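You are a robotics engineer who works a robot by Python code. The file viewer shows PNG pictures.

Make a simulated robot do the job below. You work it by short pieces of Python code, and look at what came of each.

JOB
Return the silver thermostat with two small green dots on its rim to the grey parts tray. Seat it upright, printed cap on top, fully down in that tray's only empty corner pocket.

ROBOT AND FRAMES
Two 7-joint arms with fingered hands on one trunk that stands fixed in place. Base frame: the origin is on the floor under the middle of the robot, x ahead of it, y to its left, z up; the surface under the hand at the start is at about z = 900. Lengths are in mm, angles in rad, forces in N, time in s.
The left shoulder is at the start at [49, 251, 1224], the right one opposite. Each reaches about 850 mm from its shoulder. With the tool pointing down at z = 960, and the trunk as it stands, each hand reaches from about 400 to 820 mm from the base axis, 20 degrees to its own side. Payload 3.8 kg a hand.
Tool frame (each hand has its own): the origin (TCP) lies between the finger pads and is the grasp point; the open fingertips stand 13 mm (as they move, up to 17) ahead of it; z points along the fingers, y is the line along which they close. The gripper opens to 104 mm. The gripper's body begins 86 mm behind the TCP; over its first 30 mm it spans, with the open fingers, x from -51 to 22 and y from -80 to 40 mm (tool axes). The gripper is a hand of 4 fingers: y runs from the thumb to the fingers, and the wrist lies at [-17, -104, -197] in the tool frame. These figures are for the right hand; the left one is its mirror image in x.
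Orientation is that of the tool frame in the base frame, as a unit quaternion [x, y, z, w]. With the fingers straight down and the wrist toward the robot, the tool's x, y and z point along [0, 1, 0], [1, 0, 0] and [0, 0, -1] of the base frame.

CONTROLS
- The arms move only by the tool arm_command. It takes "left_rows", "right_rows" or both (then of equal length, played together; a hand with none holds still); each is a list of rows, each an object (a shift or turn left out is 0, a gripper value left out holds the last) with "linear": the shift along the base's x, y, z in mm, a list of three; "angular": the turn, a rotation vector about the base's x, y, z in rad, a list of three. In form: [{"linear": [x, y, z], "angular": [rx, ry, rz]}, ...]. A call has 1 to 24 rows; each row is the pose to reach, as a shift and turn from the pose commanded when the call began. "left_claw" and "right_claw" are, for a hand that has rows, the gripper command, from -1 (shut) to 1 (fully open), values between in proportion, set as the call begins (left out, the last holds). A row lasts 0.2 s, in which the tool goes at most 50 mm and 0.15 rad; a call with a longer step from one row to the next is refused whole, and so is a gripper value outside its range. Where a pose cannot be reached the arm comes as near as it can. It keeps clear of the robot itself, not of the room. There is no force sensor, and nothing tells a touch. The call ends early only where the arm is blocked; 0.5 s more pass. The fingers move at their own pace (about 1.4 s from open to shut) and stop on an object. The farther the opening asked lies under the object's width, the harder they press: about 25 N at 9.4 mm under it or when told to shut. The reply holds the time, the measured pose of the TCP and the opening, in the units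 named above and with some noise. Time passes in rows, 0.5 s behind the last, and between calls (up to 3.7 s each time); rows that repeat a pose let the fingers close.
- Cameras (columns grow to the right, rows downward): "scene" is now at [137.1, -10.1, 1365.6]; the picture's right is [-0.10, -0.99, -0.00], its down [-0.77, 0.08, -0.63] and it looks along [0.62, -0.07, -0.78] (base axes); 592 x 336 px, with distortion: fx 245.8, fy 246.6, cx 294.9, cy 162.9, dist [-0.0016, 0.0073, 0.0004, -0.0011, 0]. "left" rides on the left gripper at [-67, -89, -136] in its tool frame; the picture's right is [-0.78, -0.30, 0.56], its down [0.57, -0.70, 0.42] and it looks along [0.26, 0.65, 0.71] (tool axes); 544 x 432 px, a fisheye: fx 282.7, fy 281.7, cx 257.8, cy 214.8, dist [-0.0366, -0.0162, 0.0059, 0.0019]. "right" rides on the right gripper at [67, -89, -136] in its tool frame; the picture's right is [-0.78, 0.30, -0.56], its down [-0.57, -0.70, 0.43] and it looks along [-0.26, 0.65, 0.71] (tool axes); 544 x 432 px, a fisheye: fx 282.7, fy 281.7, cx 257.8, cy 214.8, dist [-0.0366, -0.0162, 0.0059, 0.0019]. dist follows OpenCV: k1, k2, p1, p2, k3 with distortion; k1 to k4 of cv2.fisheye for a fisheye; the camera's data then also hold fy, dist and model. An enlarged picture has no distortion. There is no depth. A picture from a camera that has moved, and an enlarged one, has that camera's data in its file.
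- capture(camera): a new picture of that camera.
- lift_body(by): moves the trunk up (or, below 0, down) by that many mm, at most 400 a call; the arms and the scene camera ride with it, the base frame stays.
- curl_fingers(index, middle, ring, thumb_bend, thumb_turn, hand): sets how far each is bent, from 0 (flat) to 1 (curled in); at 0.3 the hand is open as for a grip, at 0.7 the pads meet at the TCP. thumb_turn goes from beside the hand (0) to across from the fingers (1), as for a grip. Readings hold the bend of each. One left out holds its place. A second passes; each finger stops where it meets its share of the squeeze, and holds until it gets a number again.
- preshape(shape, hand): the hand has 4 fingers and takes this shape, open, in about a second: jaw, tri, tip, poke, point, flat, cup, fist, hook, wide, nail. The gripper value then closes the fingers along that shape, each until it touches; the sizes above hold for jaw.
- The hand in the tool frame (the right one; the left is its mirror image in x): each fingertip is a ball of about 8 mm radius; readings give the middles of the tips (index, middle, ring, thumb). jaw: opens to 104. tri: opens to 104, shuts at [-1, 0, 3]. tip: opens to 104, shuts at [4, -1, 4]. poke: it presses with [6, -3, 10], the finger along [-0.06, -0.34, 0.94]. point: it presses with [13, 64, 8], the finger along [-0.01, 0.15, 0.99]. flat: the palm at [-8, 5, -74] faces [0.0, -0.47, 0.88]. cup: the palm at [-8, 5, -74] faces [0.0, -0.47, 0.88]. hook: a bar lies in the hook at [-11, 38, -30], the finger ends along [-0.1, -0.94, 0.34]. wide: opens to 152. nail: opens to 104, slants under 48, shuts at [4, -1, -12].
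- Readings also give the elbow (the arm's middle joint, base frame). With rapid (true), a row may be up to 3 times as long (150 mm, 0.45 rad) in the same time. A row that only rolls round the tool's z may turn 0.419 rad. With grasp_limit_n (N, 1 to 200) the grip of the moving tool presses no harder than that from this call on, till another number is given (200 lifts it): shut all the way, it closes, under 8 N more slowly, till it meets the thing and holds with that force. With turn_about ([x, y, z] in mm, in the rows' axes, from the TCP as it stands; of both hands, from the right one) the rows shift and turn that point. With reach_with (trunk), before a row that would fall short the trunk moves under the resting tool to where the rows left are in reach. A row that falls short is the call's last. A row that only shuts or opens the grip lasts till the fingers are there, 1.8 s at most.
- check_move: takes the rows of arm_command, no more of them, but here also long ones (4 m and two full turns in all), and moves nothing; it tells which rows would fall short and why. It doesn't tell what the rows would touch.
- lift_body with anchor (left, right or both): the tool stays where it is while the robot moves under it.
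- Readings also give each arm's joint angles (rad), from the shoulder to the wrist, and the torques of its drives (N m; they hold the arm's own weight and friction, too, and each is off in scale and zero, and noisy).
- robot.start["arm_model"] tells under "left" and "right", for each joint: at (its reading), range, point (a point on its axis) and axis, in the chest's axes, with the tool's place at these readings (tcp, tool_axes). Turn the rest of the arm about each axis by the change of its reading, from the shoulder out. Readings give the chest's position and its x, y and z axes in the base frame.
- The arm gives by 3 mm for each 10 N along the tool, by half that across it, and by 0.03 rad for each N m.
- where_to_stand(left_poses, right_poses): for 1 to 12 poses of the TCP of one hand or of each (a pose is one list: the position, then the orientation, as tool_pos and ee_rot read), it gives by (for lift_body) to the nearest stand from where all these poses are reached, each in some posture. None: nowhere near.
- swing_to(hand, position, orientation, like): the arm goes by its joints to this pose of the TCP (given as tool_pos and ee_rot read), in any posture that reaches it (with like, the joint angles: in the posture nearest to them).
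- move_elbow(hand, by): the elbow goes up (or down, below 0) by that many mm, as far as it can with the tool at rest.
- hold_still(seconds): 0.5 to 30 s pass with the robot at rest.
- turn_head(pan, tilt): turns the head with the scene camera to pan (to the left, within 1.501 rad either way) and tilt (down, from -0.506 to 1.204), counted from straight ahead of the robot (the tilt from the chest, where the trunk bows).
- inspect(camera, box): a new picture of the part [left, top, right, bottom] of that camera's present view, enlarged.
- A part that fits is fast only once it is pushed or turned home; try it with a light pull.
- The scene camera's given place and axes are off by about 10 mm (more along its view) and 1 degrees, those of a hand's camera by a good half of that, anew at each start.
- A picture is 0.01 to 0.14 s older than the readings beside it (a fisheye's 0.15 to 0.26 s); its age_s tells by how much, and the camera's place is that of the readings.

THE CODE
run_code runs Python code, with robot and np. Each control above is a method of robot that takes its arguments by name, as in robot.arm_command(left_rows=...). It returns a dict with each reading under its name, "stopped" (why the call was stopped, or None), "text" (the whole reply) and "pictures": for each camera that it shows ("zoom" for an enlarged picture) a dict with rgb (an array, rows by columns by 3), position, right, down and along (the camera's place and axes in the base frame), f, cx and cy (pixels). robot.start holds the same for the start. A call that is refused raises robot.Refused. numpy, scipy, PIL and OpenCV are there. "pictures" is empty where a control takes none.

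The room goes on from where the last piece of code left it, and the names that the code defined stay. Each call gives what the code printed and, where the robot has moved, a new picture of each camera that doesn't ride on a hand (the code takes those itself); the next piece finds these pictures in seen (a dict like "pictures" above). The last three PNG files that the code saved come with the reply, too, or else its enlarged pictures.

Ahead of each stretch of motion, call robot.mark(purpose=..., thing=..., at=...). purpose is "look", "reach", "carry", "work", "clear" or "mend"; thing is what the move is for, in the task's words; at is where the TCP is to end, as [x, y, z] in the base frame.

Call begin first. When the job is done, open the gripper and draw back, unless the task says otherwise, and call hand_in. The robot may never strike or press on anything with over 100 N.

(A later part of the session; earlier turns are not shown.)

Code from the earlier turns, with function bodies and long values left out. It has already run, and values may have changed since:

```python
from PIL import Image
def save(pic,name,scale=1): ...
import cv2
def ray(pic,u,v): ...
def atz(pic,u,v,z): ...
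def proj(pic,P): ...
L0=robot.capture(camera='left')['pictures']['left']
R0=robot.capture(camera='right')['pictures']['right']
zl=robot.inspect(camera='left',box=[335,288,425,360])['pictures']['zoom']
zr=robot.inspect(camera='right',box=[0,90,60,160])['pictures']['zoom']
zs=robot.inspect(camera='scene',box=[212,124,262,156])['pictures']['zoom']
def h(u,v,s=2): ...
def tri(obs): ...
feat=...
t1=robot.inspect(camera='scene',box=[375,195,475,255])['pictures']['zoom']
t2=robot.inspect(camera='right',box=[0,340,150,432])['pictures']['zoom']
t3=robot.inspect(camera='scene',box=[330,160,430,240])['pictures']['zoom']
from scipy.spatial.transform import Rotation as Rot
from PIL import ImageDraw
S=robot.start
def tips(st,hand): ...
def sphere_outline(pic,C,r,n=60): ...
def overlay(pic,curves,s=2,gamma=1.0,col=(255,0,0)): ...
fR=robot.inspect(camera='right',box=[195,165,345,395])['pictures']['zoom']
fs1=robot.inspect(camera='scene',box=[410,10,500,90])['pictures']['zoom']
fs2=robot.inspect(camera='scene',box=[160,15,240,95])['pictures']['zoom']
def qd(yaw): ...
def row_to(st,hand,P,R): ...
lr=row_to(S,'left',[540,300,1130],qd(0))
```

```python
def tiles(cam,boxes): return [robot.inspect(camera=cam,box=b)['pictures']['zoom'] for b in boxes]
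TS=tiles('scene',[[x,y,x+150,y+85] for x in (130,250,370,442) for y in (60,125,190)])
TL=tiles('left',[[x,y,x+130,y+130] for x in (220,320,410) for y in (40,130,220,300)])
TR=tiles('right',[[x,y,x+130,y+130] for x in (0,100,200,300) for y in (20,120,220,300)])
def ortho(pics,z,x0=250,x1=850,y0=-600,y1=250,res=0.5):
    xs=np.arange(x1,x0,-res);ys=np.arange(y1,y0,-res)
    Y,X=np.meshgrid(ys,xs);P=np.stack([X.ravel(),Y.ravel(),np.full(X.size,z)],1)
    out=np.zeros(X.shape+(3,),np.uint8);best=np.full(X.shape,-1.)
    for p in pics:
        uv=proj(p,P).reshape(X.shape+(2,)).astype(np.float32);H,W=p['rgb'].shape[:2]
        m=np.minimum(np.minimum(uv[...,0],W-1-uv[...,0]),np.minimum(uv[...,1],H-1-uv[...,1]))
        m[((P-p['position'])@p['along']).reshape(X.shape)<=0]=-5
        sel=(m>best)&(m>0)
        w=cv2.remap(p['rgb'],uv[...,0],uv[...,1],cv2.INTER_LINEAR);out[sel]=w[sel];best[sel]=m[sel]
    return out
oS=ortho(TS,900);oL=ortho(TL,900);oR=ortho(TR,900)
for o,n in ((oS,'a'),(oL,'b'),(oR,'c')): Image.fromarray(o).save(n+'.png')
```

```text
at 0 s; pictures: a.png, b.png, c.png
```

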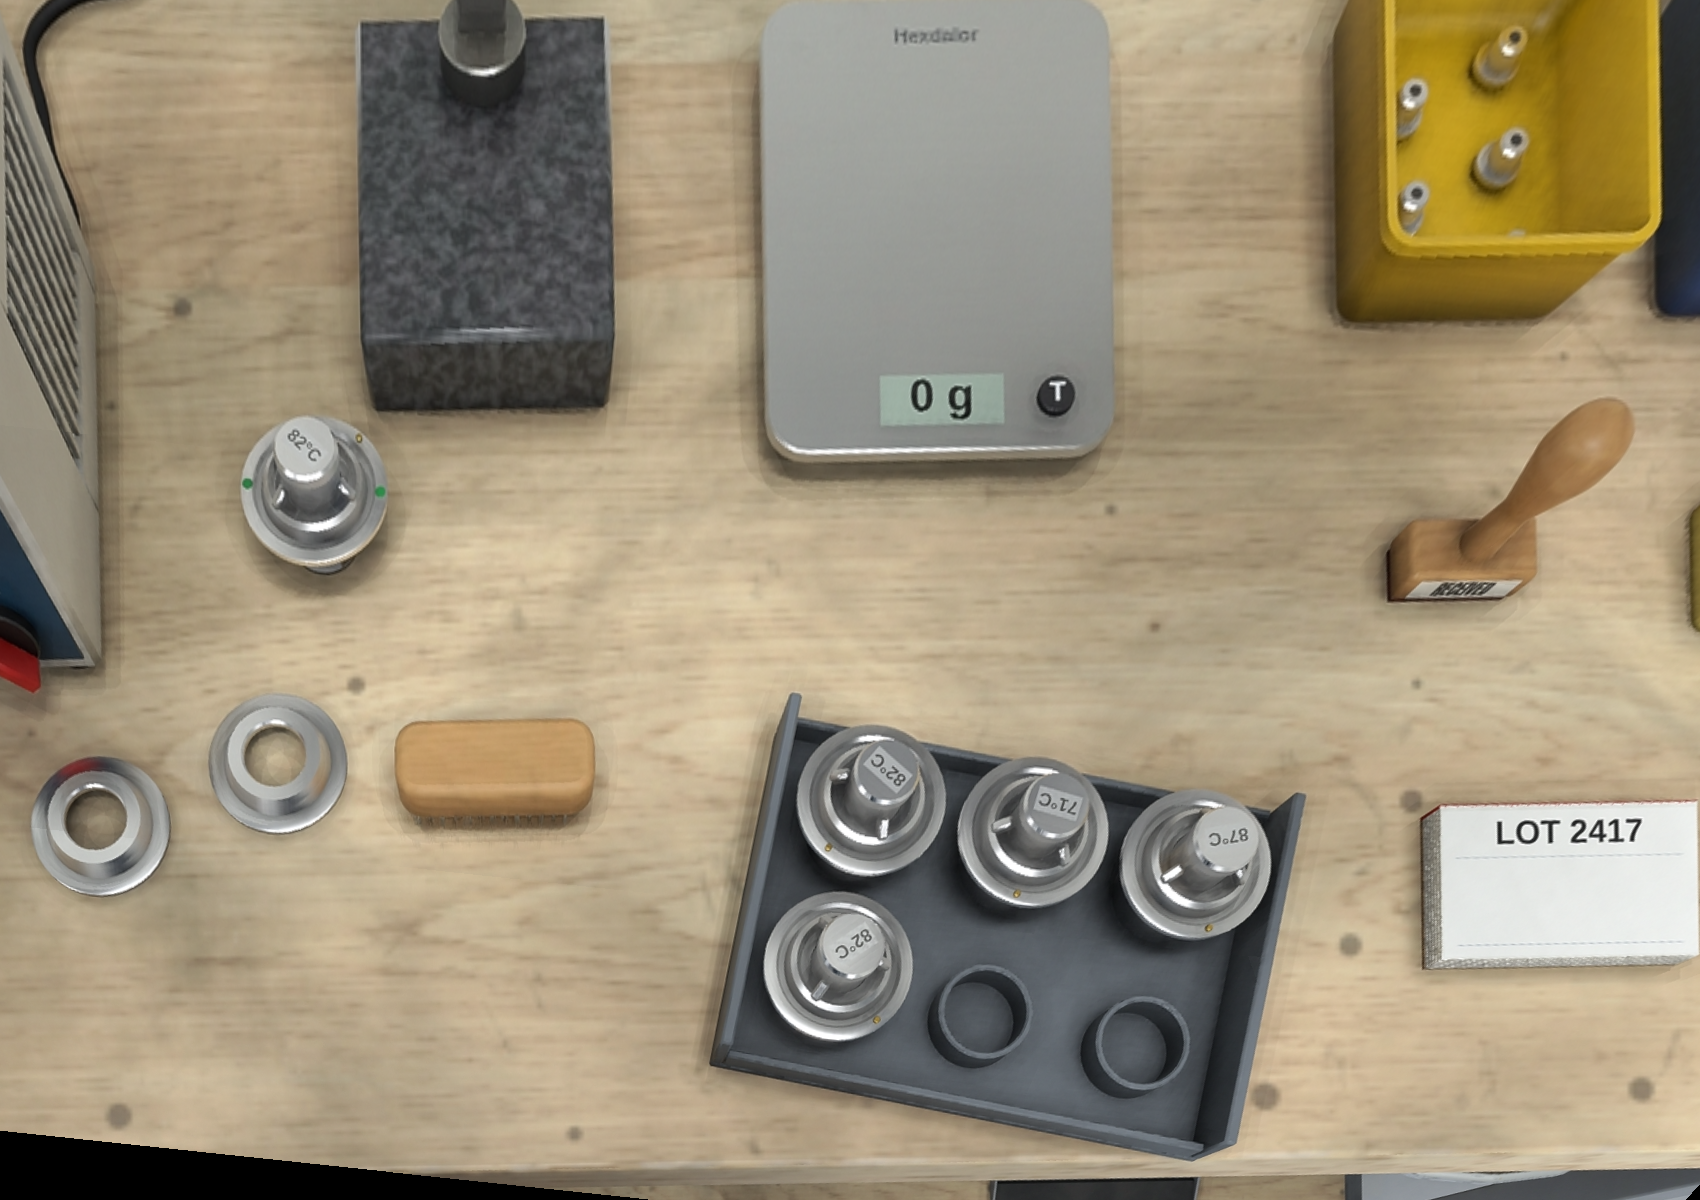

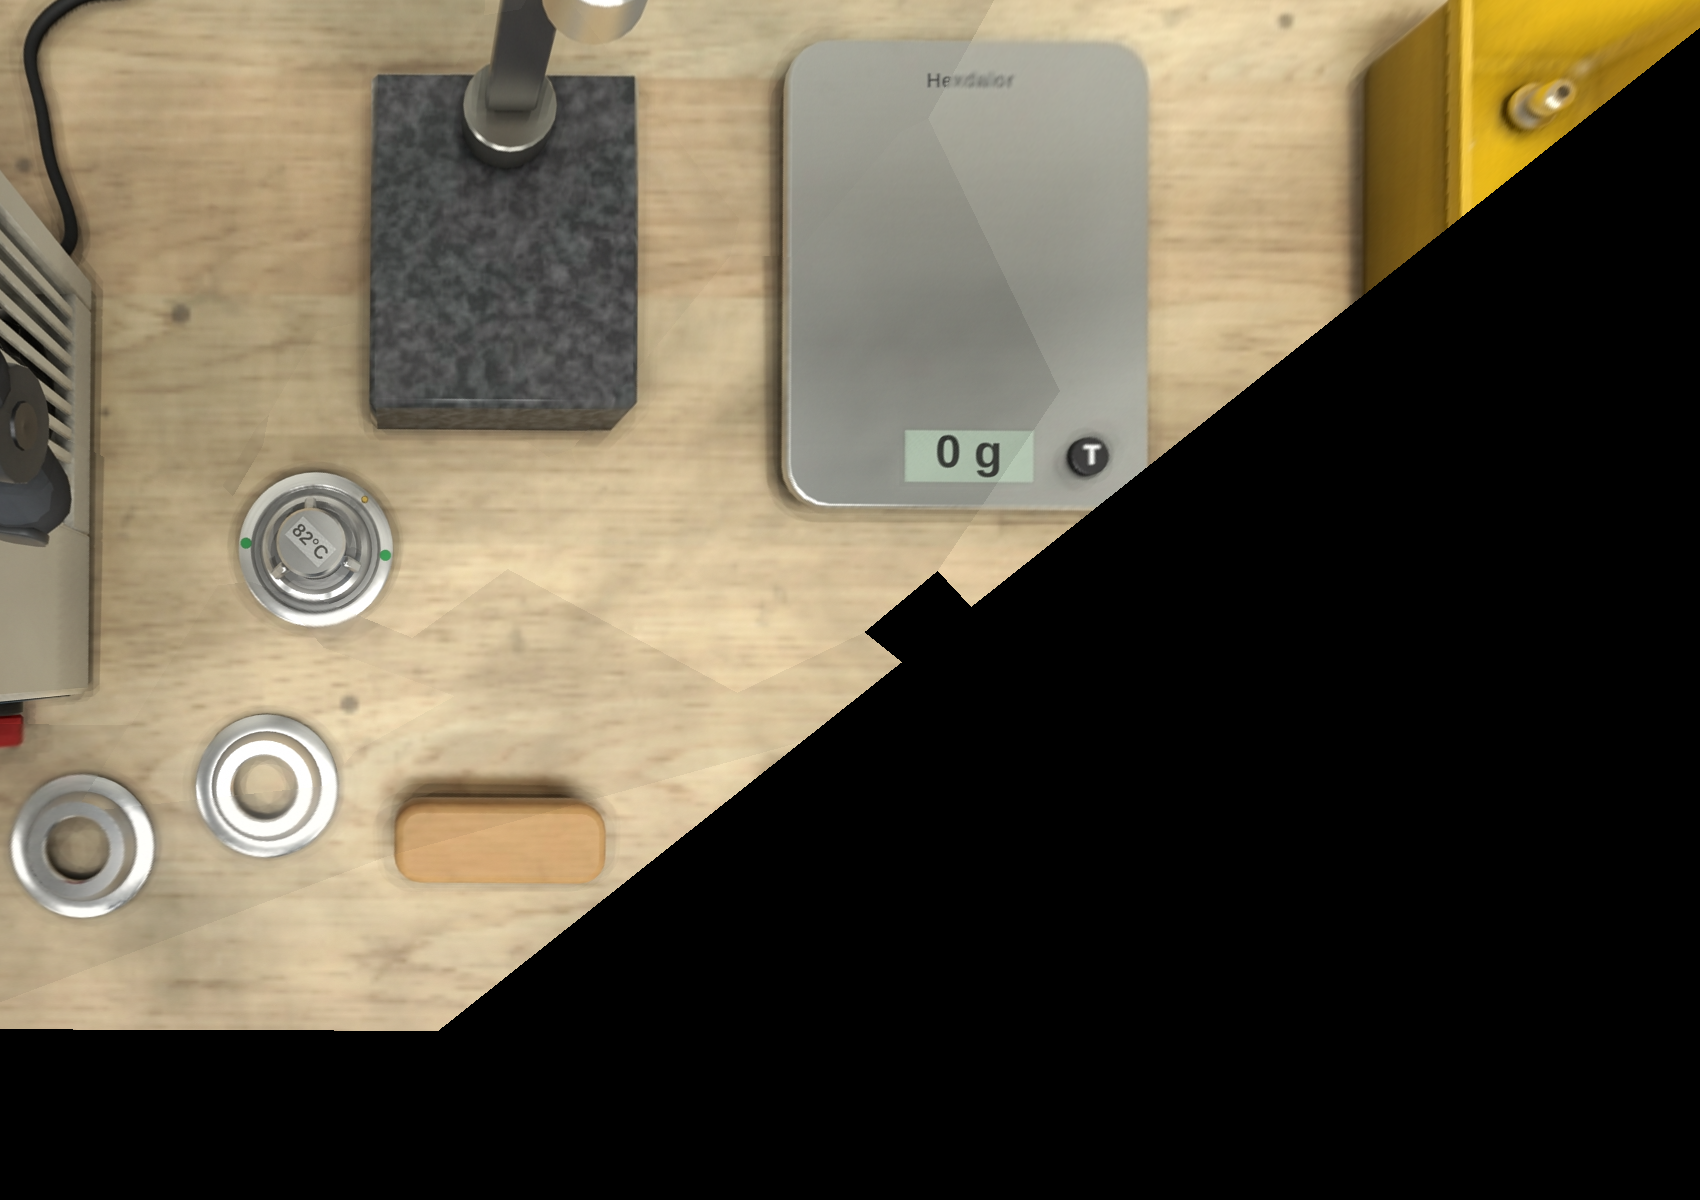

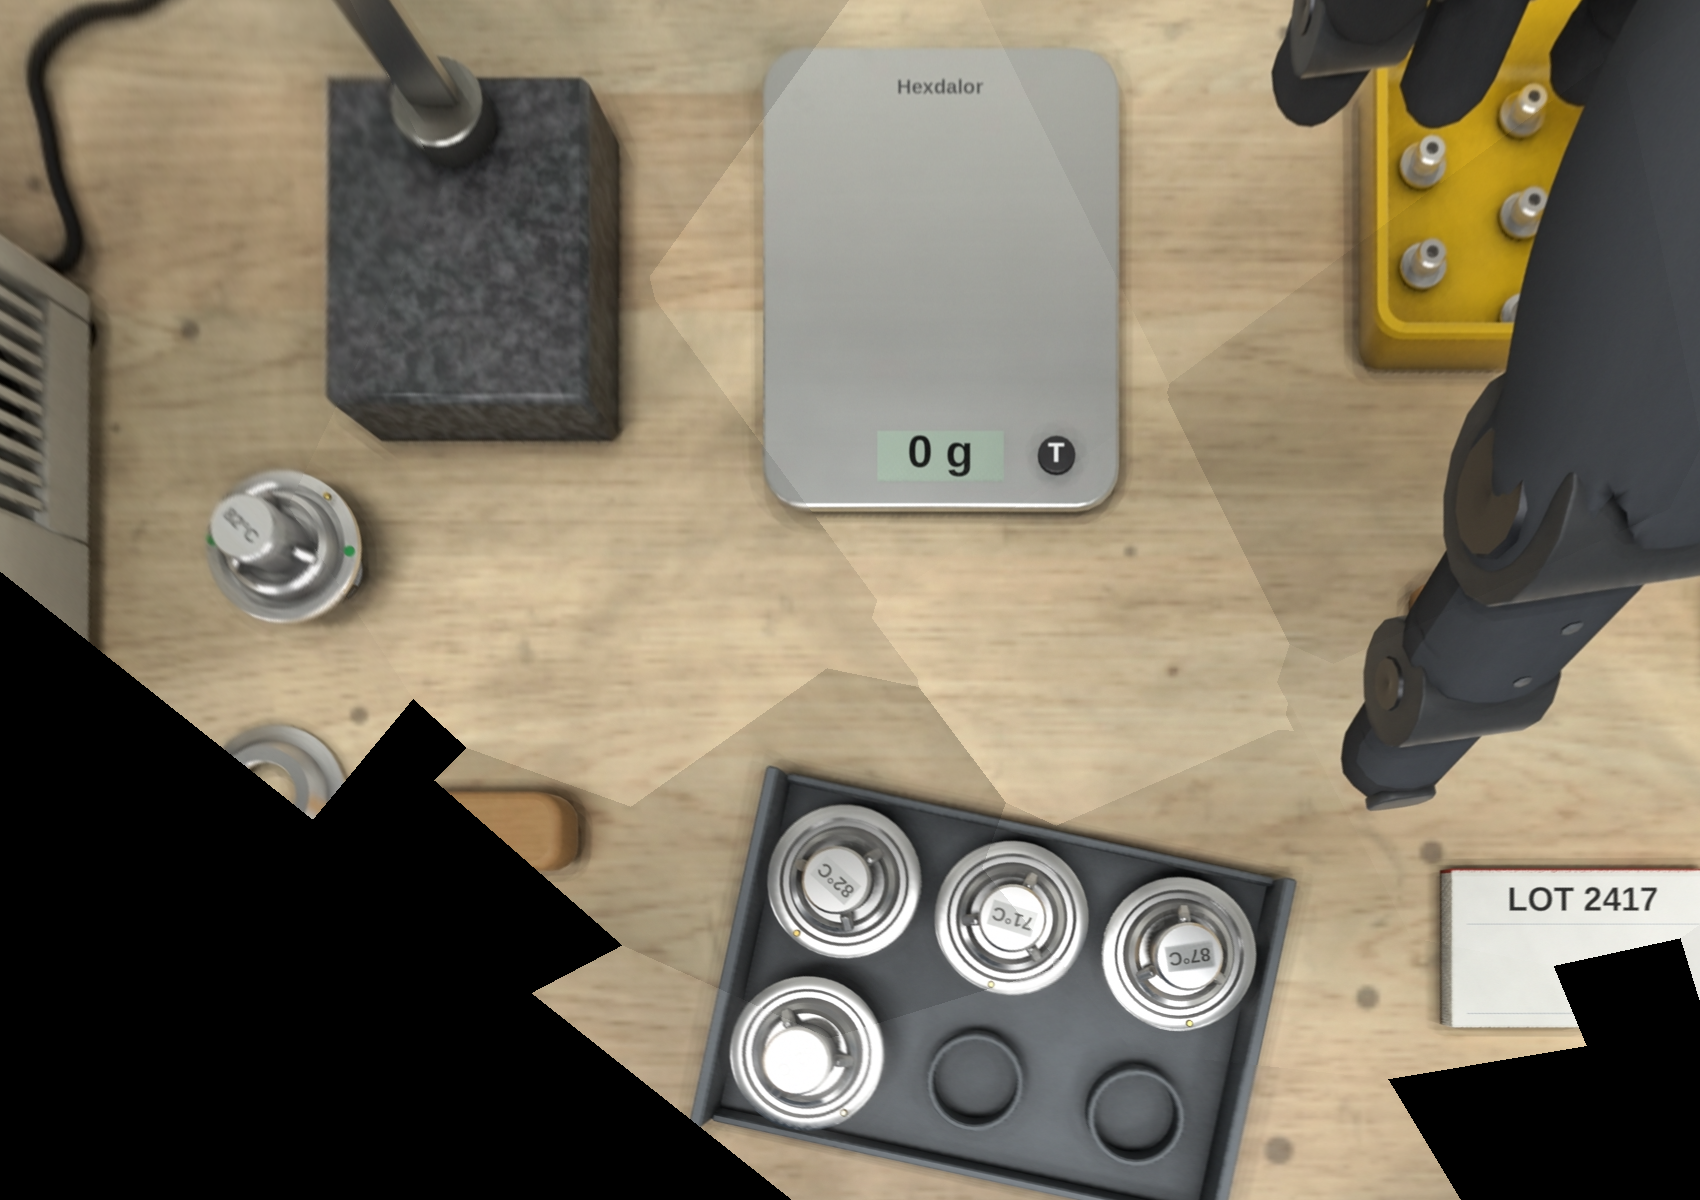

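```python
from scipy.optimize import least_squares
def camR(p):
    M=np.stack([p['right'],p['down'],p['along']],1).astype(float);U,_,Vt=np.linalg.svd(M);return U@Vt
views={'S0':('scene',TS[0]),'L0':('left',TL[0]),'R0':('right',TR[0])}
def o2w(u,v,z=900,x1=850,y1=250,res=.5): return np.array([x1-v*res,y1-u*res,z])
def dir_from_world(view,P):
    p=views[view][1];d=camR(p).T@(P-p['position']);return d/np.linalg.norm(d)
def dir_from_px(pic,u,v):
    o,d=ray(pic,u,v);d=camR(pic).T@d;return d/np.linalg.norm(d)
OBS=[]  # (name, view, dir in cam, sigma mm)
of={'k1':[(182,307),(180,313),(189,329)],'k2':[(356,684),(349,704),(359,715)],'k3':[(111,405),(105,411),(116,427)],
'k4':[(1110,509),None,(1130,551)],'k5':[(1154,626),None,(1173,670)],'k6':[(1412,801),None,(1431,852)],'k7':[(1350,944),None,(1367,997)],'k8':[(1266,1096),None,(1278,1150)],
'dTL':[(880,375),(905,430),(877,431)],'dBR':[(1004,423),(1033,482),(1003,480)],'T':[(1058,390),(1092,454),(1056,452)],
'p1':[(828,847),None,(796,933)],'p2':[(1017,893),None,(991,984)],'p3':[(1208,928),None,(1189,1023)],'p4':[(877,1019),None,(844,1112)]}
def hp(o):
    g=cv2.cvtColor(o,cv2.COLOR_RGB2GRAY).astype(np.float32);return cv2.GaussianBlur(g,(0,0),1.2)-cv2.GaussianBlur(g,(0,0),10)
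gS,gL,gR=hp(oS),hp(oL),hp(oR)
def match(gA,a,gB,b,w=18,r=5):
    a=np.round(a).astype(int);b=np.round(b).astype(int)
    if min(a)<w or min(b)<w+r: return None,0
    T=gA[a[1]-w:a[1]+w+1,a[0]-w:a[0]+w+1];I=gB[b[1]-w-r:b[1]+w+r+1,b[0]-w-r:b[0]+w+r+1]
    if T.shape!=(2*w+1,)*2 or I.shape!=(2*(w+r)+1,)*2: return None,0
    m=cv2.matchTemplate(I,T,cv2.TM_CCOEFF_NORMED);j,i=np.unravel_index(m.argmax(),m.shape)
    if not(0<i<2*r and 0<j<2*r): return None,0
    dx=.5*(m[j,i-1]-m[j,i+1])/(m[j,i-1]-2*m[j,i]+m[j,i+1]);dy=.5*(m[j-1,i]-m[j+1,i])/(m[j-1,i]-2*m[j,i]+m[j+1,i])
    return b+np.array([i-r+dx,j-r+dy]),m[j,i]
for k,v in of.items():
    for vw,g,x in zip(('S0','L0','R0'),(gS,gL,gR),v):
        if x is None: continue
        if vw!='S0' and k[0] in 'kd':
            y,s=match(gS,v[0],g,x,w=14)
            if s>.6: x=y
        OBS.append((k,vw,dir_from_world(vw,o2w(*x)),.4))
for k in ('gL','gR','pin','deg'):
    for vw,p,x in zip(('L0','R0','S0'),(zl,zr,zs),feat[k]):
        if k=='gL' and vw=='R0': continue
        OBS.append((k,vw,dir_from_px(p,*h(*x)),.25))
KNOWN=[]
tr,tl=tips(S,'right'),tips(S,'left')
for P,x in zip(tr,[(530,145),(625,210),(727,272),(345,860)]): KNOWN.append((P,'R0',dir_from_px(fR,*h(*x)),2.))
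for P,x in zip(tr,[(343,262),(441,258),(550,237),(705,560)]): KNOWN.append((P,'S0',dir_from_px(fs1,*h(*x)),2.))
for P,x in zip(tl[[0,3]],[(696,276),(591,540)]): KNOWN.append((P,'S0',dir_from_px(fs2,*h(*x)),2.))
CAMS=['scene','left','right']
def solve(verbose=True):
    names=sorted(set(o[0] for o in OBS));vs=list(views)
    def pose(x,vw):
        c,p=views[vw];i=CAMS.index(c)*6;R=camR(p);j=19+6*vs.index(vw)
        return p['position']+R@x[i:i+3]+x[j:j+3], Rot.from_rotvec(x[j+3:j+6]/1000).as_matrix()@R@Rot.from_rotvec(x[i+3:i+6]/1000).as_matrix()
    n0=19+6*len(vs);x0=np.zeros(n0+3*len(names));x0[18]=900
    for i,n in enumerate(names):
        A=np.zeros((3,3));b=np.zeros(3)
        for o in OBS:
            if o[0]==n:
                c,R=pose(x0,o[1]);d=R@o[2];M=np.eye(3)-np.outer(d,d);A+=M;b+=M@c
        A[2,2]+=1e-3;b[2]+=.9
        x0[n0+3*i:n0+3*i+3]=np.linalg.solve(A,b)
    idx={n:i for i,n in enumerate(names)}
    def res(x):
        ps={v:pose(x,v) for v in vs};Pt=x[n0:].reshape(-1,3);r=[]
        for n,vw,d,s in OBS:
            c,R=ps[vw];r.append(np.cross(R@d,Pt[idx[n]]-c)/s)
        for P,vw,d,s in KNOWN:
            c,R=ps[vw];r.append(np.cross(R@d,P-c)/s)
        r.append([(Pt[idx[n]][2]-x[18])/.1 for n in names if n[0]=='k'])
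        for grp in (['p1','p2','p3','p4'],['gL','gR'],['dTL','dBR']):
            zz=np.array([Pt[idx[n]][2] for n in grp]);r.append((zz-zz.mean())/.3)
        r.append(x[0:6]/[6,6,10,10,10,10]);r.append(x[6:12]/[3.5,3.5,5,6,6,6]);r.append(x[12:18]/[3.5,3.5,5,6,6,6])
        r.append((x[19:n0].reshape(-1,6)/[.4,.4,.4,1.5,1.5,1.5]).ravel());r.append([(x[18]-900)/10])
        return np.concatenate([np.ravel(a) for a in r])
    s=least_squares(res,x0,loss='soft_l1',f_scale=2)
    x=s.x;cov=np.linalg.inv(s.jac.T@s.jac);sd=np.sqrt(np.diag(cov))
    PT={n:x[n0+3*i:n0+3*i+3] for n,i in idx.items()}
    if verbose:
        print('cost',s.cost,'table',x[18].round(1),sd[18].round(1))
        for i,c in enumerate(CAMS): print(c,x[6*i:6*i+6].round(1),sd[6*i:6*i+6].round(1))
        for n in ('gL','gR','pin','deg','p1','p2','p3','p4'): print(n,PT[n].round(1),sd[n0+3*idx[n]:n0+3*idx[n]+3].round(1))
        r=res(x);print('obs res',np.linalg.norm(r[:3*(len(OBS)+len(KNOWN))].reshape(-1,3),axis=1).round(1))
    return x,PT,{v:pose(x,v) for v in vs}
X,PT,POSE=solve()
def fix(pic,cam,vw=None):
    q=dict(pic)
    if vw: c,R=POSE[vw]
    else:
        i=CAMS.index(cam)*6;R0_=camR(pic);c=pic['position']+R0_@X[i:i+3];R=R0_@Rot.from_rotvec(X[i+3:i+6]/1000).as_matrix()
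    q['position']=c;q['right'],q['down'],q['along']=R.T;return q
```

```text
cost 12.678070819608049 table 901.0 2.8
scene [ -1.4   8.4 -17.6  -3.4  10.3  14.8] [2.3 1.8 1.8 3.2 3.3 3. ]
left [ 6.3 -0.6 -0.7 -5.4 -1.  -1.4] [1.6 1.7 2.3 4.5 3.8 3.3]
right [-1.5 -1.4  1.7  1.   2.3  1.9] [1.2 1.  1.8 3.2 3.5 2.9]
gL [570.  115.6 928.8] [2.7 1.7 2.7]
gR [564.7  52.3 928.7] [2.6 1.4 2.7]
pin [589.8  61.8 929.6] [2.7 1.4 2.7]
deg [567.6  81.8 947.8] [2.6 1.5 2.6]
p1 [ 387.7 -155.8  935.1] [1.6 1.1 2.7]
p2 [ 364.4 -244.2  935.1] [1.5 1.3 2.7]
p3 [ 346.4 -333.9  935. ] [1.5 1.6 2.7]
p4 [ 306.5 -177.4  935.1] [1.4 1.3 2.7]
obs res [0.6 0.3 0.3 0.2 0.3 0.3 0.3 0.6 0.9 0.3 0.3 0.2 0.2 0.1 0.1 0.1 0.  0.6
 0.6 0.4 0.1 0.4 0.9 0.1 1.  0.3 0.2 0.4 0.1 0.1 0.1 0.1 0.5 0.4 0.1 0.1
 0.3 0.3 0.3 0.7 0.4 0.4 0.6 0.4 0.6 0.9 0.4 0.3 0.7 1.1 0.7 0.5 0.5 0.5
 0.7 0.6 1. ]
at 0 s; pictures: none, as the robot has not moved
```

```python
def circ(c,r,z=None,n=90):
    t=np.linspace(0,2*np.pi,n,endpoint=False);z=c[2] if z is None else z
    return np.stack([c[0]+r*np.cos(t),c[1]+r*np.sin(t),np.full(n,z)],1)
def fitc(P):
    P=np.array(P);A=np.c_[2*P[:,:2],np.ones(len(P))];s=np.linalg.lstsq(A,(P[:,:2]**2).sum(1),rcond=None)[0]
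    r=np.sqrt(s[2]+s[0]**2+s[1]**2);return s[:2].round(2),r.round(2),np.abs(np.linalg.norm(P[:,:2]-s[:2],axis=1)-r).max().round(2)
Zl,Zr,Zs=fix(zl,'left','L0'),fix(zr,'right','R0'),fix(zs,'scene','S0')
print('flange',fitc([atz(Zl,*h(*q),928.6) for q in [(165,430),(420,180),(789,545),(540,799),(300,708),(700,320),(230,255),(725,722)]]))
print('cap top',fitc([atz(Zl,*h(*q),947.8) for q in [(298,440),(400,328),(548,475),(440,580)]]))
print('cap top S',fitc([atz(Zs,*h(*q),947.8) for q in [(455,212),(580,119),(689,190),(560,280)]]))
T1=fix(t1,'scene','S0');T2=fix(t2,'right','R0');T3=fix(t3,'scene','S0')
for z in (916,918,920,922):
    print(z,'pocket inner S',fitc([atz(T1,*h(*q),z) for q in [(603,252),(680,186),(841,325),(765,394)]]),'R',fitc([atz(T2,*h(*q),z) for q in [(743,548),(783,591),(895,445),(862,411)]]))
C=np.array([567.3,84.0])
cur=[circ(C,34.6,928.7),circ(C,15.5,946),circ(C,15.5,942),circ(C,22,934),circ(C,17,901)]
for p,n in ((Zl,'a'),(Zr,'b'),(Zs,'c')): overlay(p,[proj(p,c) for c in cur]).save(n+'.png')
```

```text
flange (array([567.25,  83.99]), np.float64(34.99), np.float64(0.41))
cap top (array([567.51,  83.88]), np.float64(13.57), np.float64(0.07))
cap top S (array([567.35,  83.81]), np.float64(13.47), np.float64(0.1))
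916 pocket inner S (array([ 300.65, -315.16]), np.float64(20.1), np.float64(0.02)) R (array([ 298.72, -313.45]), np.float64(20.46), np.float64(0.26))
918 pocket inner S (array([ 299.86, -313.81]), np.float64(20.01), np.float64(0.02)) R (array([ 299.25, -313.1 ]), np.float64(20.36), np.float64(0.26))
920 pocket inner S (array([ 299.07, -312.47]), np.float64(19.92), np.float64(0.02)) R (array([ 299.78, -312.75]), np.float64(20.25), np.float64(0.26))
922 pocket inner S (array([ 298.28, -311.12]), np.float64(19.84), np.float64(0.02)) R (array([ 300.31, -312.4 ]), np.float64(20.14), np.float64(0.25))
at 0 s; pictures: a.png, b.png, c.png
```

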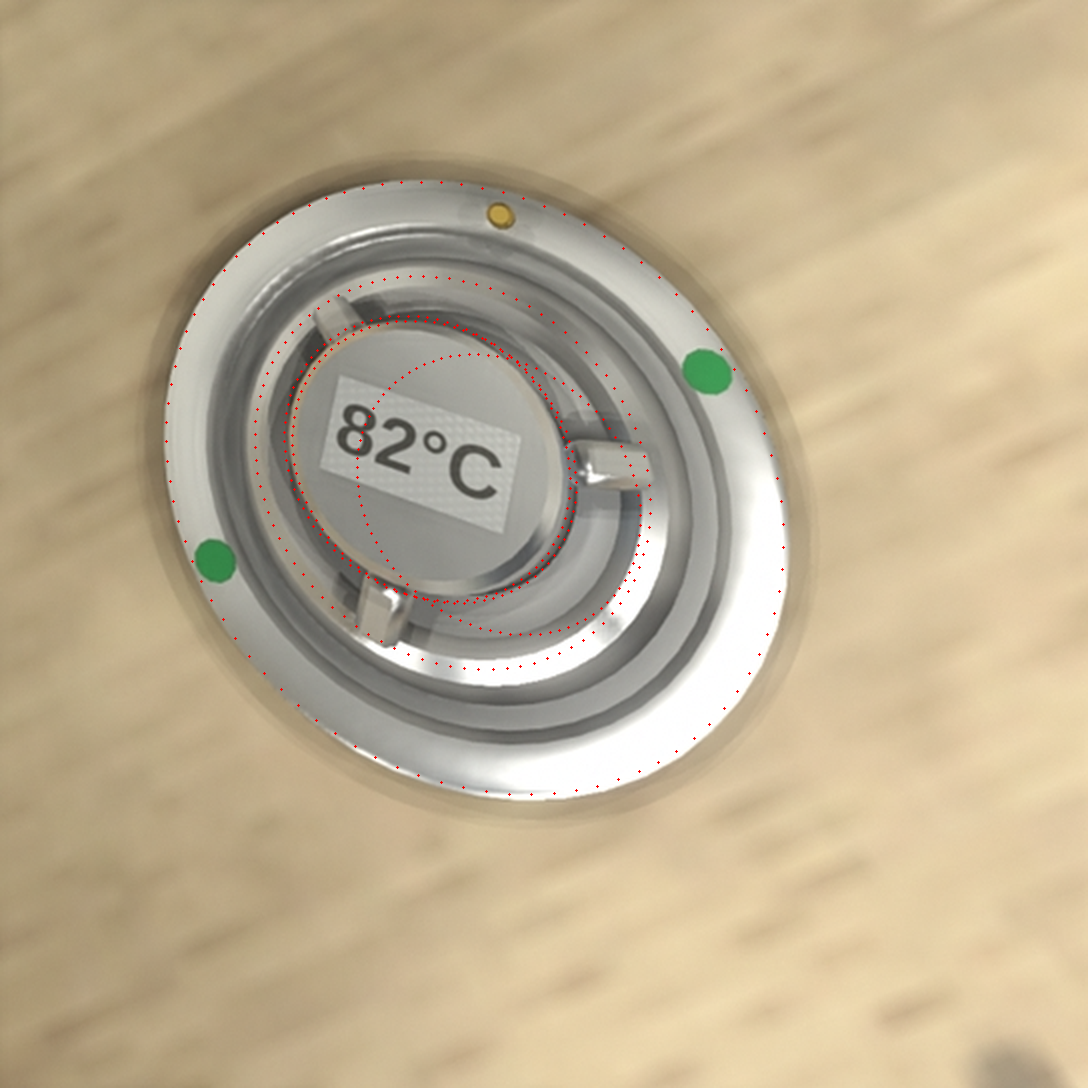

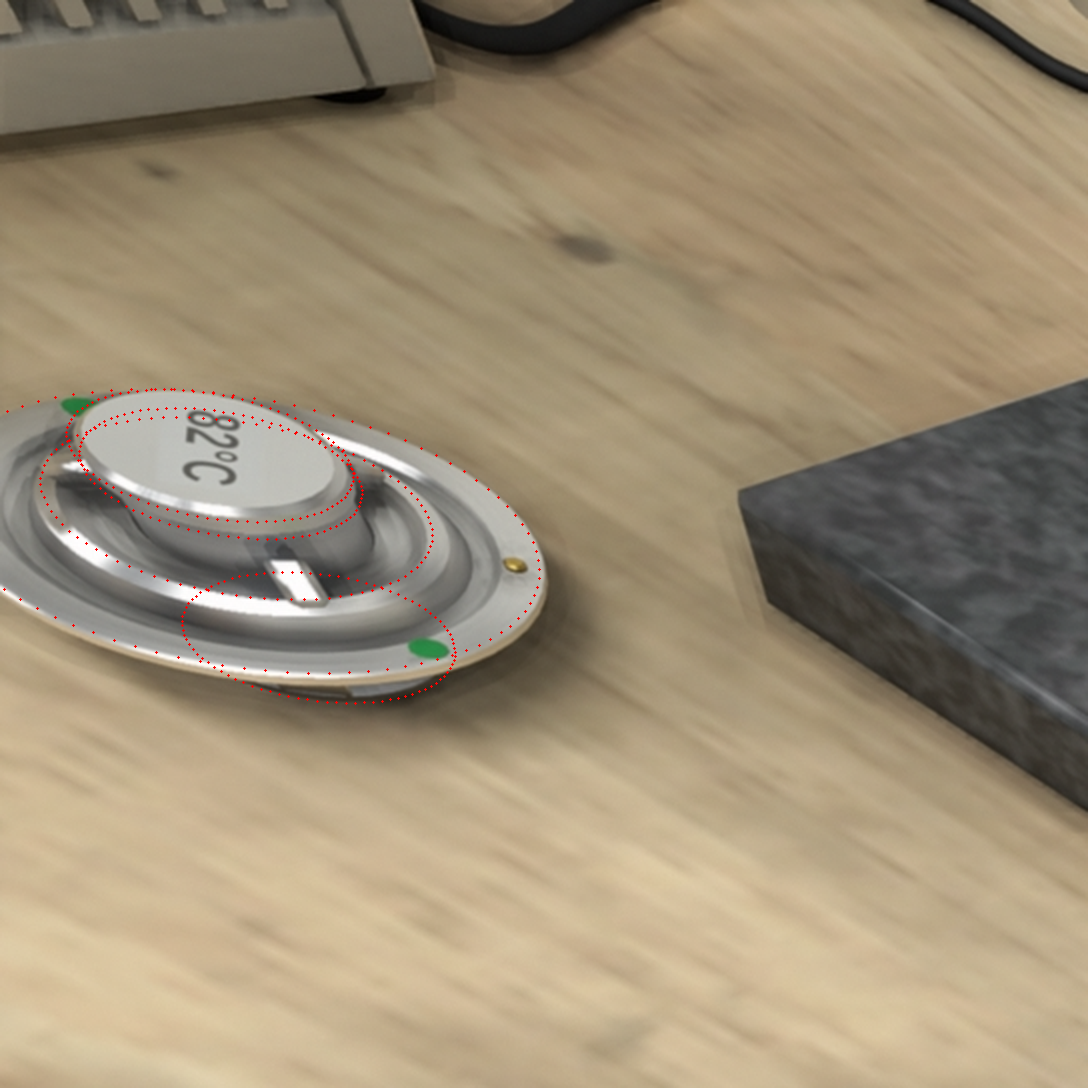

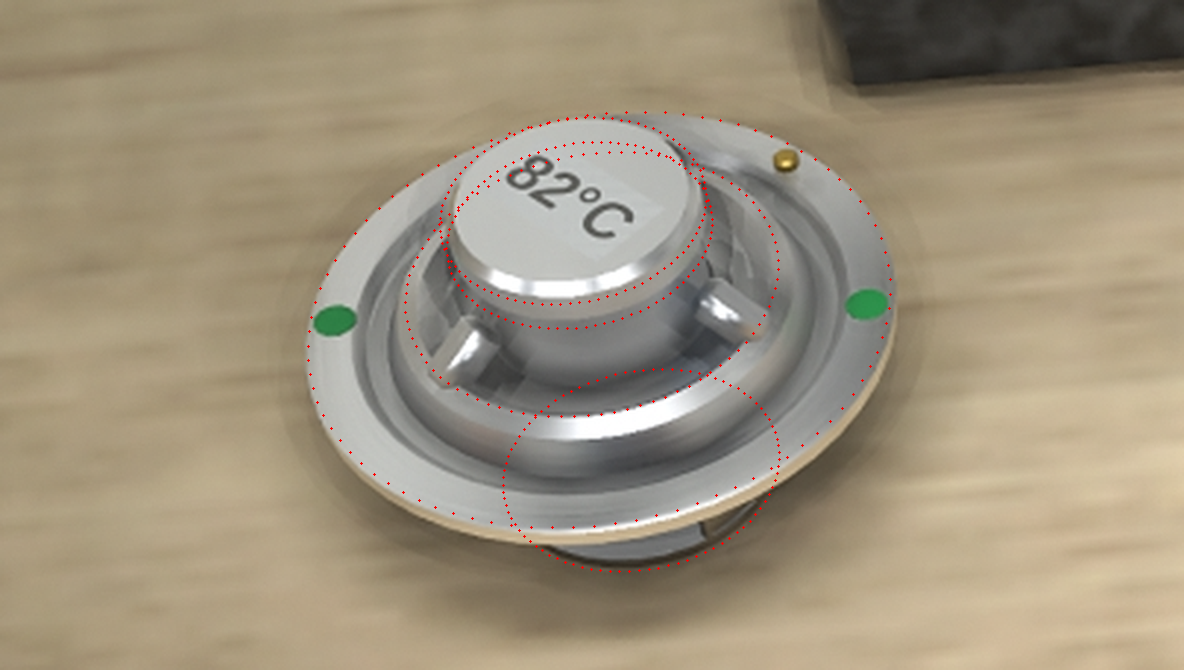

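```python
def pose(P,yaw): return list(map(float,P))+qd(yaw).as_quat().tolist()
for yp in (0,6,20,35):
    ps=[pose([567,84,950],6),pose([567,84,1020],6),pose([430,-120,1025],yp),pose([299.5,-312.7,1020],yp),pose([299.5,-312.7,955],yp),pose([299.5,-312.7,1060],yp)]
    r=robot.where_to_stand(right_poses=ps);print(yp,r['text'])
Lf,Rf,Sf=fix(L0,'left','L0'),fix(R0,'right','R0'),fix(S['pictures']['scene'],'scene','S0')
print('probe',tri([(Lf,h(714,255)),(Rf,h(182,77)),(Sf,(262.5,54))]))
print('knob',tri([(Lf,h(703,88)),(Rf,h(303,43)),(Sf,(282,28))]))
print('wall foot',atz(Sf,330,69,901),atz(Sf,520,57,901))
for q in ((995,360),(730,5),(900,180)):
    o,d=ray(Rf,*h(*q));print(d.round(2),[(o+d*(x-o[0])/d[0]).round() for x in (750,850,930)])
print('tester',tri([(Lf,h(457,532)),(Sf,(189.5,86))]),atz(Lf,*h(638,820),905))
for nm,q in (('r1',(335,315)),('r2',(620,465)),('r3',(382,612))):
    P=atz(Zl,*h(*q),936);print(nm,np.degrees(np.arctan2(P[1]-84,P[0]-567.3)).round())
print('rib',tri([(Zl,h(588,463)),(Zr,h(283,562)),(Zs,h(712,293))]),tri([(Zl,h(650,467)),(Zr,h(315,602)),(Zs,h(758,325))]))
```

```text
0 by: -300.0
6 by: -300.0
20 by: -300.0
35 by: -300.0
probe (array([ 679.2,   -0. , 1082.4]), [0.5, 2.6, 2.4])
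knob (array([ 740.3,  -53.1, 1115.3]), [0.8, 1.5, 1.1])
wall foot [ 900.56650279 -228.44362929  901.        ] [ 889.60840686 -946.40543644  901.        ]
[ 0.72 -0.7   0.03] [array([ 750., -589., 1309.]), array([ 850., -686., 1313.]), array([ 930., -764., 1316.])]
[ 1.   -0.04  0.03] [array([ 750., -263., 1306.]), array([ 850., -267., 1308.]), array([ 930., -271., 1311.])]
[ 0.9  -0.43  0.04] [array([ 750., -413., 1313.]), array([ 850., -460., 1318.]), array([ 930., -498., 1322.])]
tester (array([ 697.8,  196. , 1004.2]), [1.4, 1.4]) [502.94471303 200.54595175 905.        ]
r1 4.0
r2 -115.0
r3 126.0
rib (array([560.4,  69.2, 937.3]), [0.1, 0.1, 0.1]) (array([558.3,  64. , 933.2]), [0.5, 0.4, 0.5])
at 0 s; pictures: scene
```

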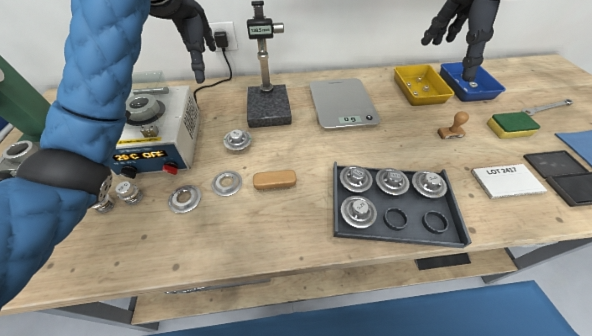

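```python
for P,yaws in (([567,84,950],(6,30,66)),([567,84,1020],(6,66)),([430,-120,1025],(0,30,60)),([299.5,-312.7,955],(-60,-30,0,30,60,90)),([299.5,-312.7,1020],(-60,-30,0,30,60,90))):
    print('R',P,[(y,robot.where_to_stand(right_poses=[pose(P,y)])['text']) for y in yaws])
for P,yaws in (([567,84,950],(6,-54)),([430,-120,1025],(0,-30,-60)),([299.5,-312.7,955],(-120,-90,-75,-60,-30,0)),([299.5,-312.7,1020],(-120,-90,-75,-60,-30,0))):
    print('L',P,[(y,robot.where_to_stand(left_poses=[pose(P,y)])['text']) for y in yaws])
```

```text
R [567, 84, 950] [(6, 'by: -300.0'), (30, 'by: -300.0'), (66, 'by: -300.0')]
R [567, 84, 1020] [(6, 'by: -100.0'), (66, 'by: -100.0')]
R [430, -120, 1025] [(0, 'by: 0.0'), (30, 'by: 0.0'), (60, 'by: 0.0')]
R [299.5, -312.7, 955] [(-60, 'by: 100.0'), (-30, 'by: 200.0'), (0, 'by: 100.0'), (30, 'by: 100.0'), (60, 'by: 0.0'), (90, 'by: 0.0')]
R [299.5, -312.7, 1020] [(-60, 'by: 200.0'), (-30, 'by: 200.0'), (0, 'by: 200.0'), (30, 'by: 100.0'), (60, 'by: 0.0'), (90, 'by: 0.0')]
L [567, 84, 950] [(6, 'by: 0.0'), (-54, 'by: 0.0')]
L [430, -120, 1025] [(0, 'by: 0.0'), (-30, 'by: 0.0'), (-60, 'by: 0.0')]
L [299.5, -312.7, 955] [(-120, 'by: None'), (-90, 'by: None'), (-75, 'by: None'), (-60, 'by: None'), (-30, 'by: None'), (0, 'by: None')]
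L [299.5, -312.7, 1020] [(-120, 'by: None'), (-90, 'by: None'), (-75, 'by: None'), (-60, 'by: None'), (-30, 'by: None'), (0, 'by: None')]
at 0 s; pictures: scene
```

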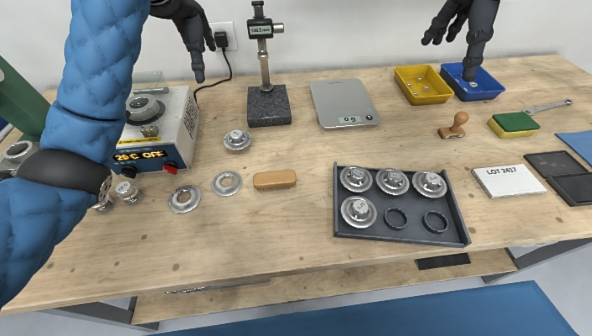

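```python
from scipy.spatial.transform import Slerp
CMD={hd:(np.array(S[hd+'_tool_pos']),Rot.from_quat(S[hd+'_ee_rot'])) for hd in ('left','right')}
def bez(pts,t):
    p=[np.array(q,float) for q in pts]
    while len(p)>1: p=[(1-t)*a+t*b for a,b in zip(p[:-1],p[1:])]
    return p[0]
def ease(n,k=.7):
    t=np.arange(1,n+1)/n;return (1-k)*t+k*(.5-.5*np.cos(np.pi*t))
def path(hand,ctrl,R1,n,pad=0,k=.7):
    P0,R0_=CMD[hand];pts=[P0]+list(ctrl)
    tt=np.linspace(0,1,400);B=np.array([bez(pts,t) for t in tt]);s=np.r_[0,np.cumsum(np.linalg.norm(np.diff(B,axis=0),axis=1))]
    rv=(R1*R0_.inv()).as_rotvec();rows=[]
    for e in ease(n,k):
        P=np.array([np.interp(e*s[-1],s,B[:,i]) for i in range(3)])
        rows.append({'linear':(P-P0).round(2).tolist(),'angular':(rv*e).round(5).tolist()})
    return rows+[rows[-1]]*pad
def commit(hand,rows):
    P0,R0_=CMD[hand];CMD[hand]=(P0+np.array(rows[-1]['linear']),Rot.from_rotvec(rows[-1]['angular'])*R0_)
def maxstep(rows): return np.linalg.norm(np.diff(np.array([[0,0,0]]+[r['linear'] for r in rows]),axis=0),axis=1).max().round(1)
rr=path('right',[[500,-100,1130],[560,84,1085],[567,84,1000]],qd(6),15)
ll=path('left',[[590,285,1125]],qd(0),8,pad=7)
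print(maxstep(rr),maxstep(ll))
extra=[row_to(S,'right',P,qd(y)) for P,y in (([567,84,950],6),([560,75,1015],8),([480,-40,1025],25),([390,-180,1025],48),([330,-270,1020],62),([299.5,-312.7,1000],66),([299.5,-312.7,954],66),([299.5,-312.7,1020],66),([330,-330,1070],66))]
print(robot.check_move(right_rows=rr+extra,left_rows=ll+[ll[-1]]*len(extra))['text'])
```

```text
42.9 28.7
every row is in reach
left fingertips at the last pose, as now bent (base frame): [[648.0, 274.0, 1123.0], [649.0, 297.0, 1122.0], [649.0, 321.0, 1126.0], [529.0, 286.0, 1124.0]]
right fingertips at the last pose, as now bent (base frame): [[342.0, -270.0, 1069.0], [364.0, -278.0, 1068.0], [385.0, -289.0, 1072.0], [305.0, -383.0, 1071.0]]
at 0 s; pictures: scene
```

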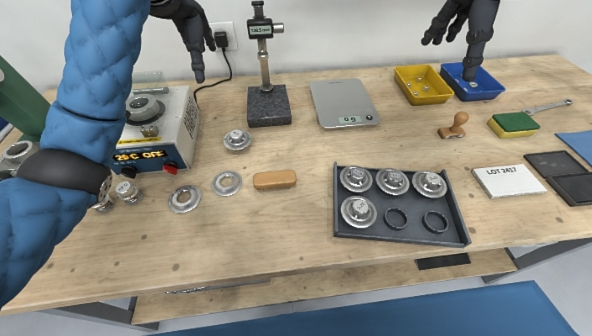

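```python
robot.mark(purpose='reach',thing='silver thermostat with two green dots',at=[567,84,1000])
r=robot.preshape(shape='tri',hand='right')
r=robot.arm_command(right_rows=rr,left_rows=ll,right_claw=0.0)
commit('right',rr);commit('left',ll)
print(r['text'])
R1=robot.capture(camera='right');st1=R1;R1=R1['pictures']['right'];L1=robot.capture(camera='left')['pictures']['left']
save(R1,'a.png',2);save(L1,'b.png',2)
```

```text
time: 5.2
left_tool_pos: [588.2, 286.4, 1123.6]
left_ee_rot: [0.707, 0.707, -0.001, -0.001]
left_gripper_width: 103.5
left_shape: jaw
left_bend: [0.3, 0.3, 0.3, 0.3, 0.98]
left_fingertips: [[-11.7, 58.6, 3.5], [10.7, 60.4, 3.9], [35.4, 59.5, 0.0], [0.0, -60.0, 1.3]]
left_joint angles: [1.124, 0.567, -0.41, 1.745, 0.689, -1.868, 0.459]
left_joint torques: [13.67, 2.68, 5.06, 2.57, -0.33, 0.69, -0.05]
left_elbow: [300.7, 414.2, 1107.9]
right_tool_pos: [566.1, 84.9, 1002.5]
right_ee_rot: [0.671, 0.742, -0.001, 0.0]
right_gripper_width: 52.1
right_shape: tri
right_bend: [0.5, 0.5, 0.95, 0.52, 1.0]
right_fingertips: [[10.4, 33.1, 4.2], [-11.4, 33.0, 4.5], [-29.1, -7.3, -53.7], [0.1, -34.3, 3.1]]
right_joint angles: [1.408, 0.0, -1.328, 1.393, 0.682, -1.525, 1.187]
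right_joint torques: [15.13, -1.5, 4.13, 1.02, -0.84, 0.32, -0.04]
right_elbow: [366.3, -220.0, 1154.0]
left joints allow a turn about the tool's z of: [1.92, -2.269]
right joints allow a turn about the tool's z of: [1.047, -1.745]
trunk travel left (down, up): [-375.0, 381.0]
chest position: [33.5, 1.0, 1224.4]
chest axes: [[0.9968, -0.0001, -0.08], [0.0, 1.0, -0.001], [0.08, 0.001, 0.9968]]
head pan, tilt: [-0.106, 0.89]
at 5 s; pictures: scene, a.png, b.png
```

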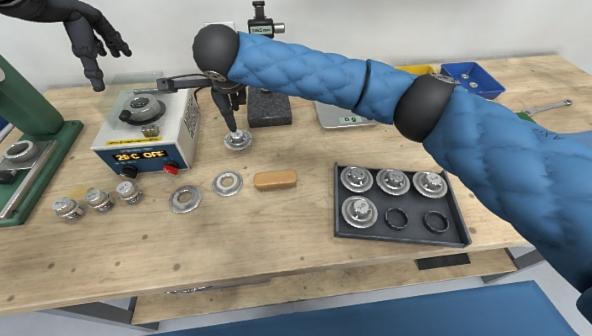

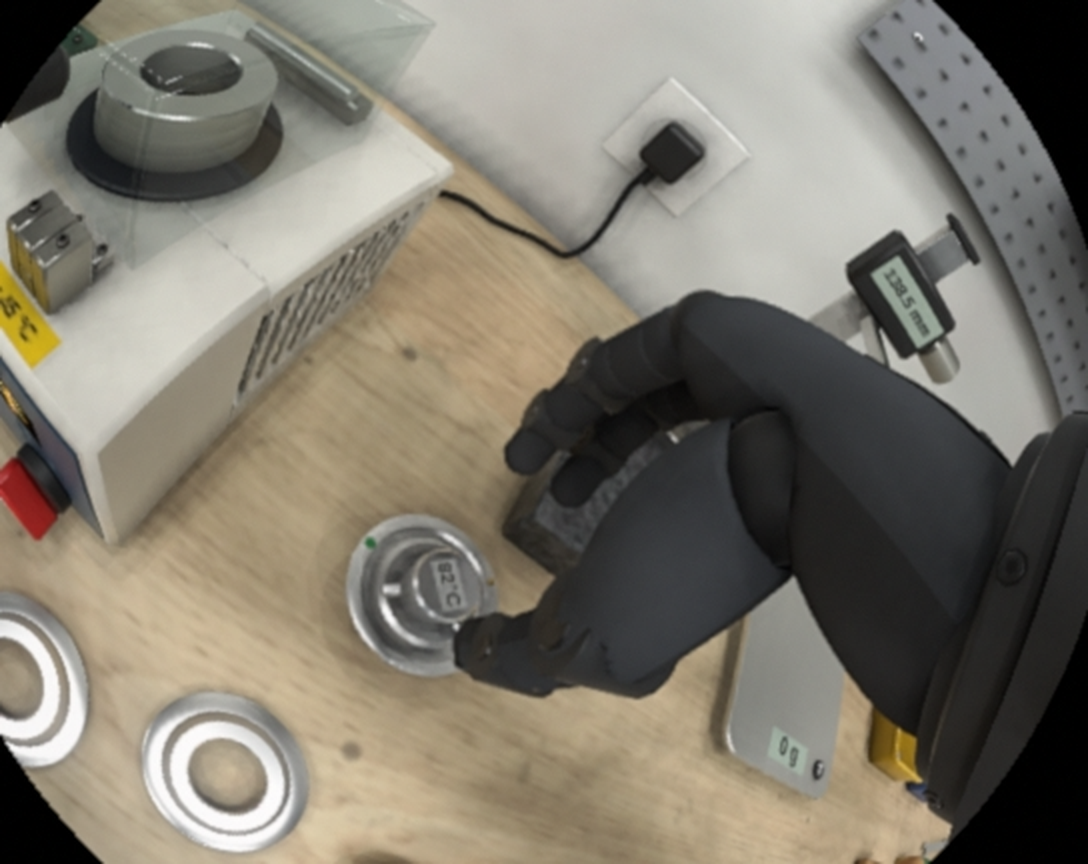

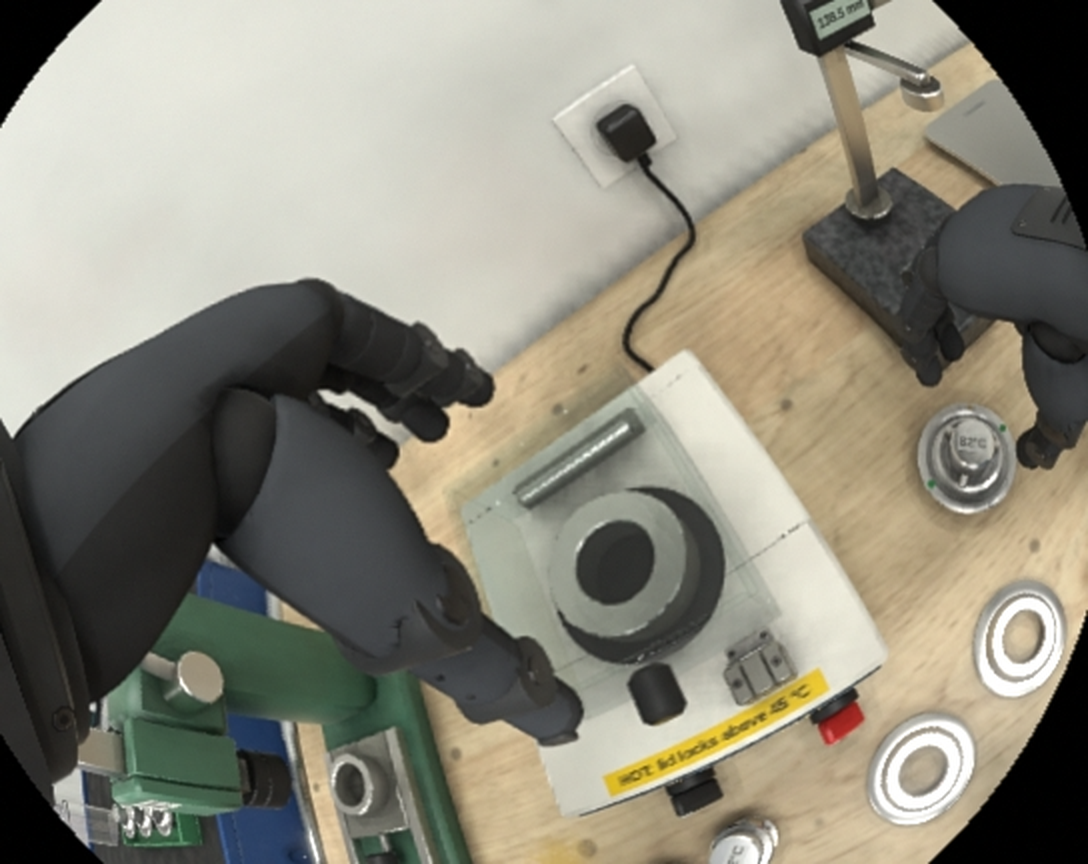

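```python
zr1=robot.inspect(camera='right',box=[165,250,265,345])['pictures']['zoom']
zl1=robot.inspect(camera='left',box=[445,165,544,265])['pictures']['zoom']
zs1=robot.inspect(camera='scene',box=[195,90,275,160])['pictures']['zoom']
cur=[circ(C,35,928.7),circ(C,13.5,947.8)]
for p,cam,n in ((zr1,'right','a'),(zl1,'left','b'),(zs1,'scene','c')):
    q=fix(p,cam);overlay(q,[proj(q,c) for c in cur]+[sphere_outline(q,c,8,30) for c in tips(st1,'right')[[0,1,3]]],gamma=.8).save(n+'.png')
print(st1['right_tool_pos'],st1['time'])
```

```text
Traceback (most recent call last):
  File "code13", line 7, in <module>
    q=fix(p,cam);overlay(q,[proj(q,c) for c in cur]+[sphere_outline(q,c,8,30) for c in tips(st1,'right')[[0,1,3]]],gamma=.8).save(n+'.png')
                                                                                       ~~~~^^^^^^^^^^^^^
  File "code5", line 6, in tips
    R=Rot.from_quat(st[hand+'_ee_rot']);return np.array(st[hand+'_tool_pos'])+R.apply(np.array(st[hand+'_fingertips']))
                    ~~^^^^^^^^^^^^^^^^
KeyError: 'right_ee_rot'
at 5 s; pictures: 110_zoom.png, 111_zoom.png, 112_zoom.png
```

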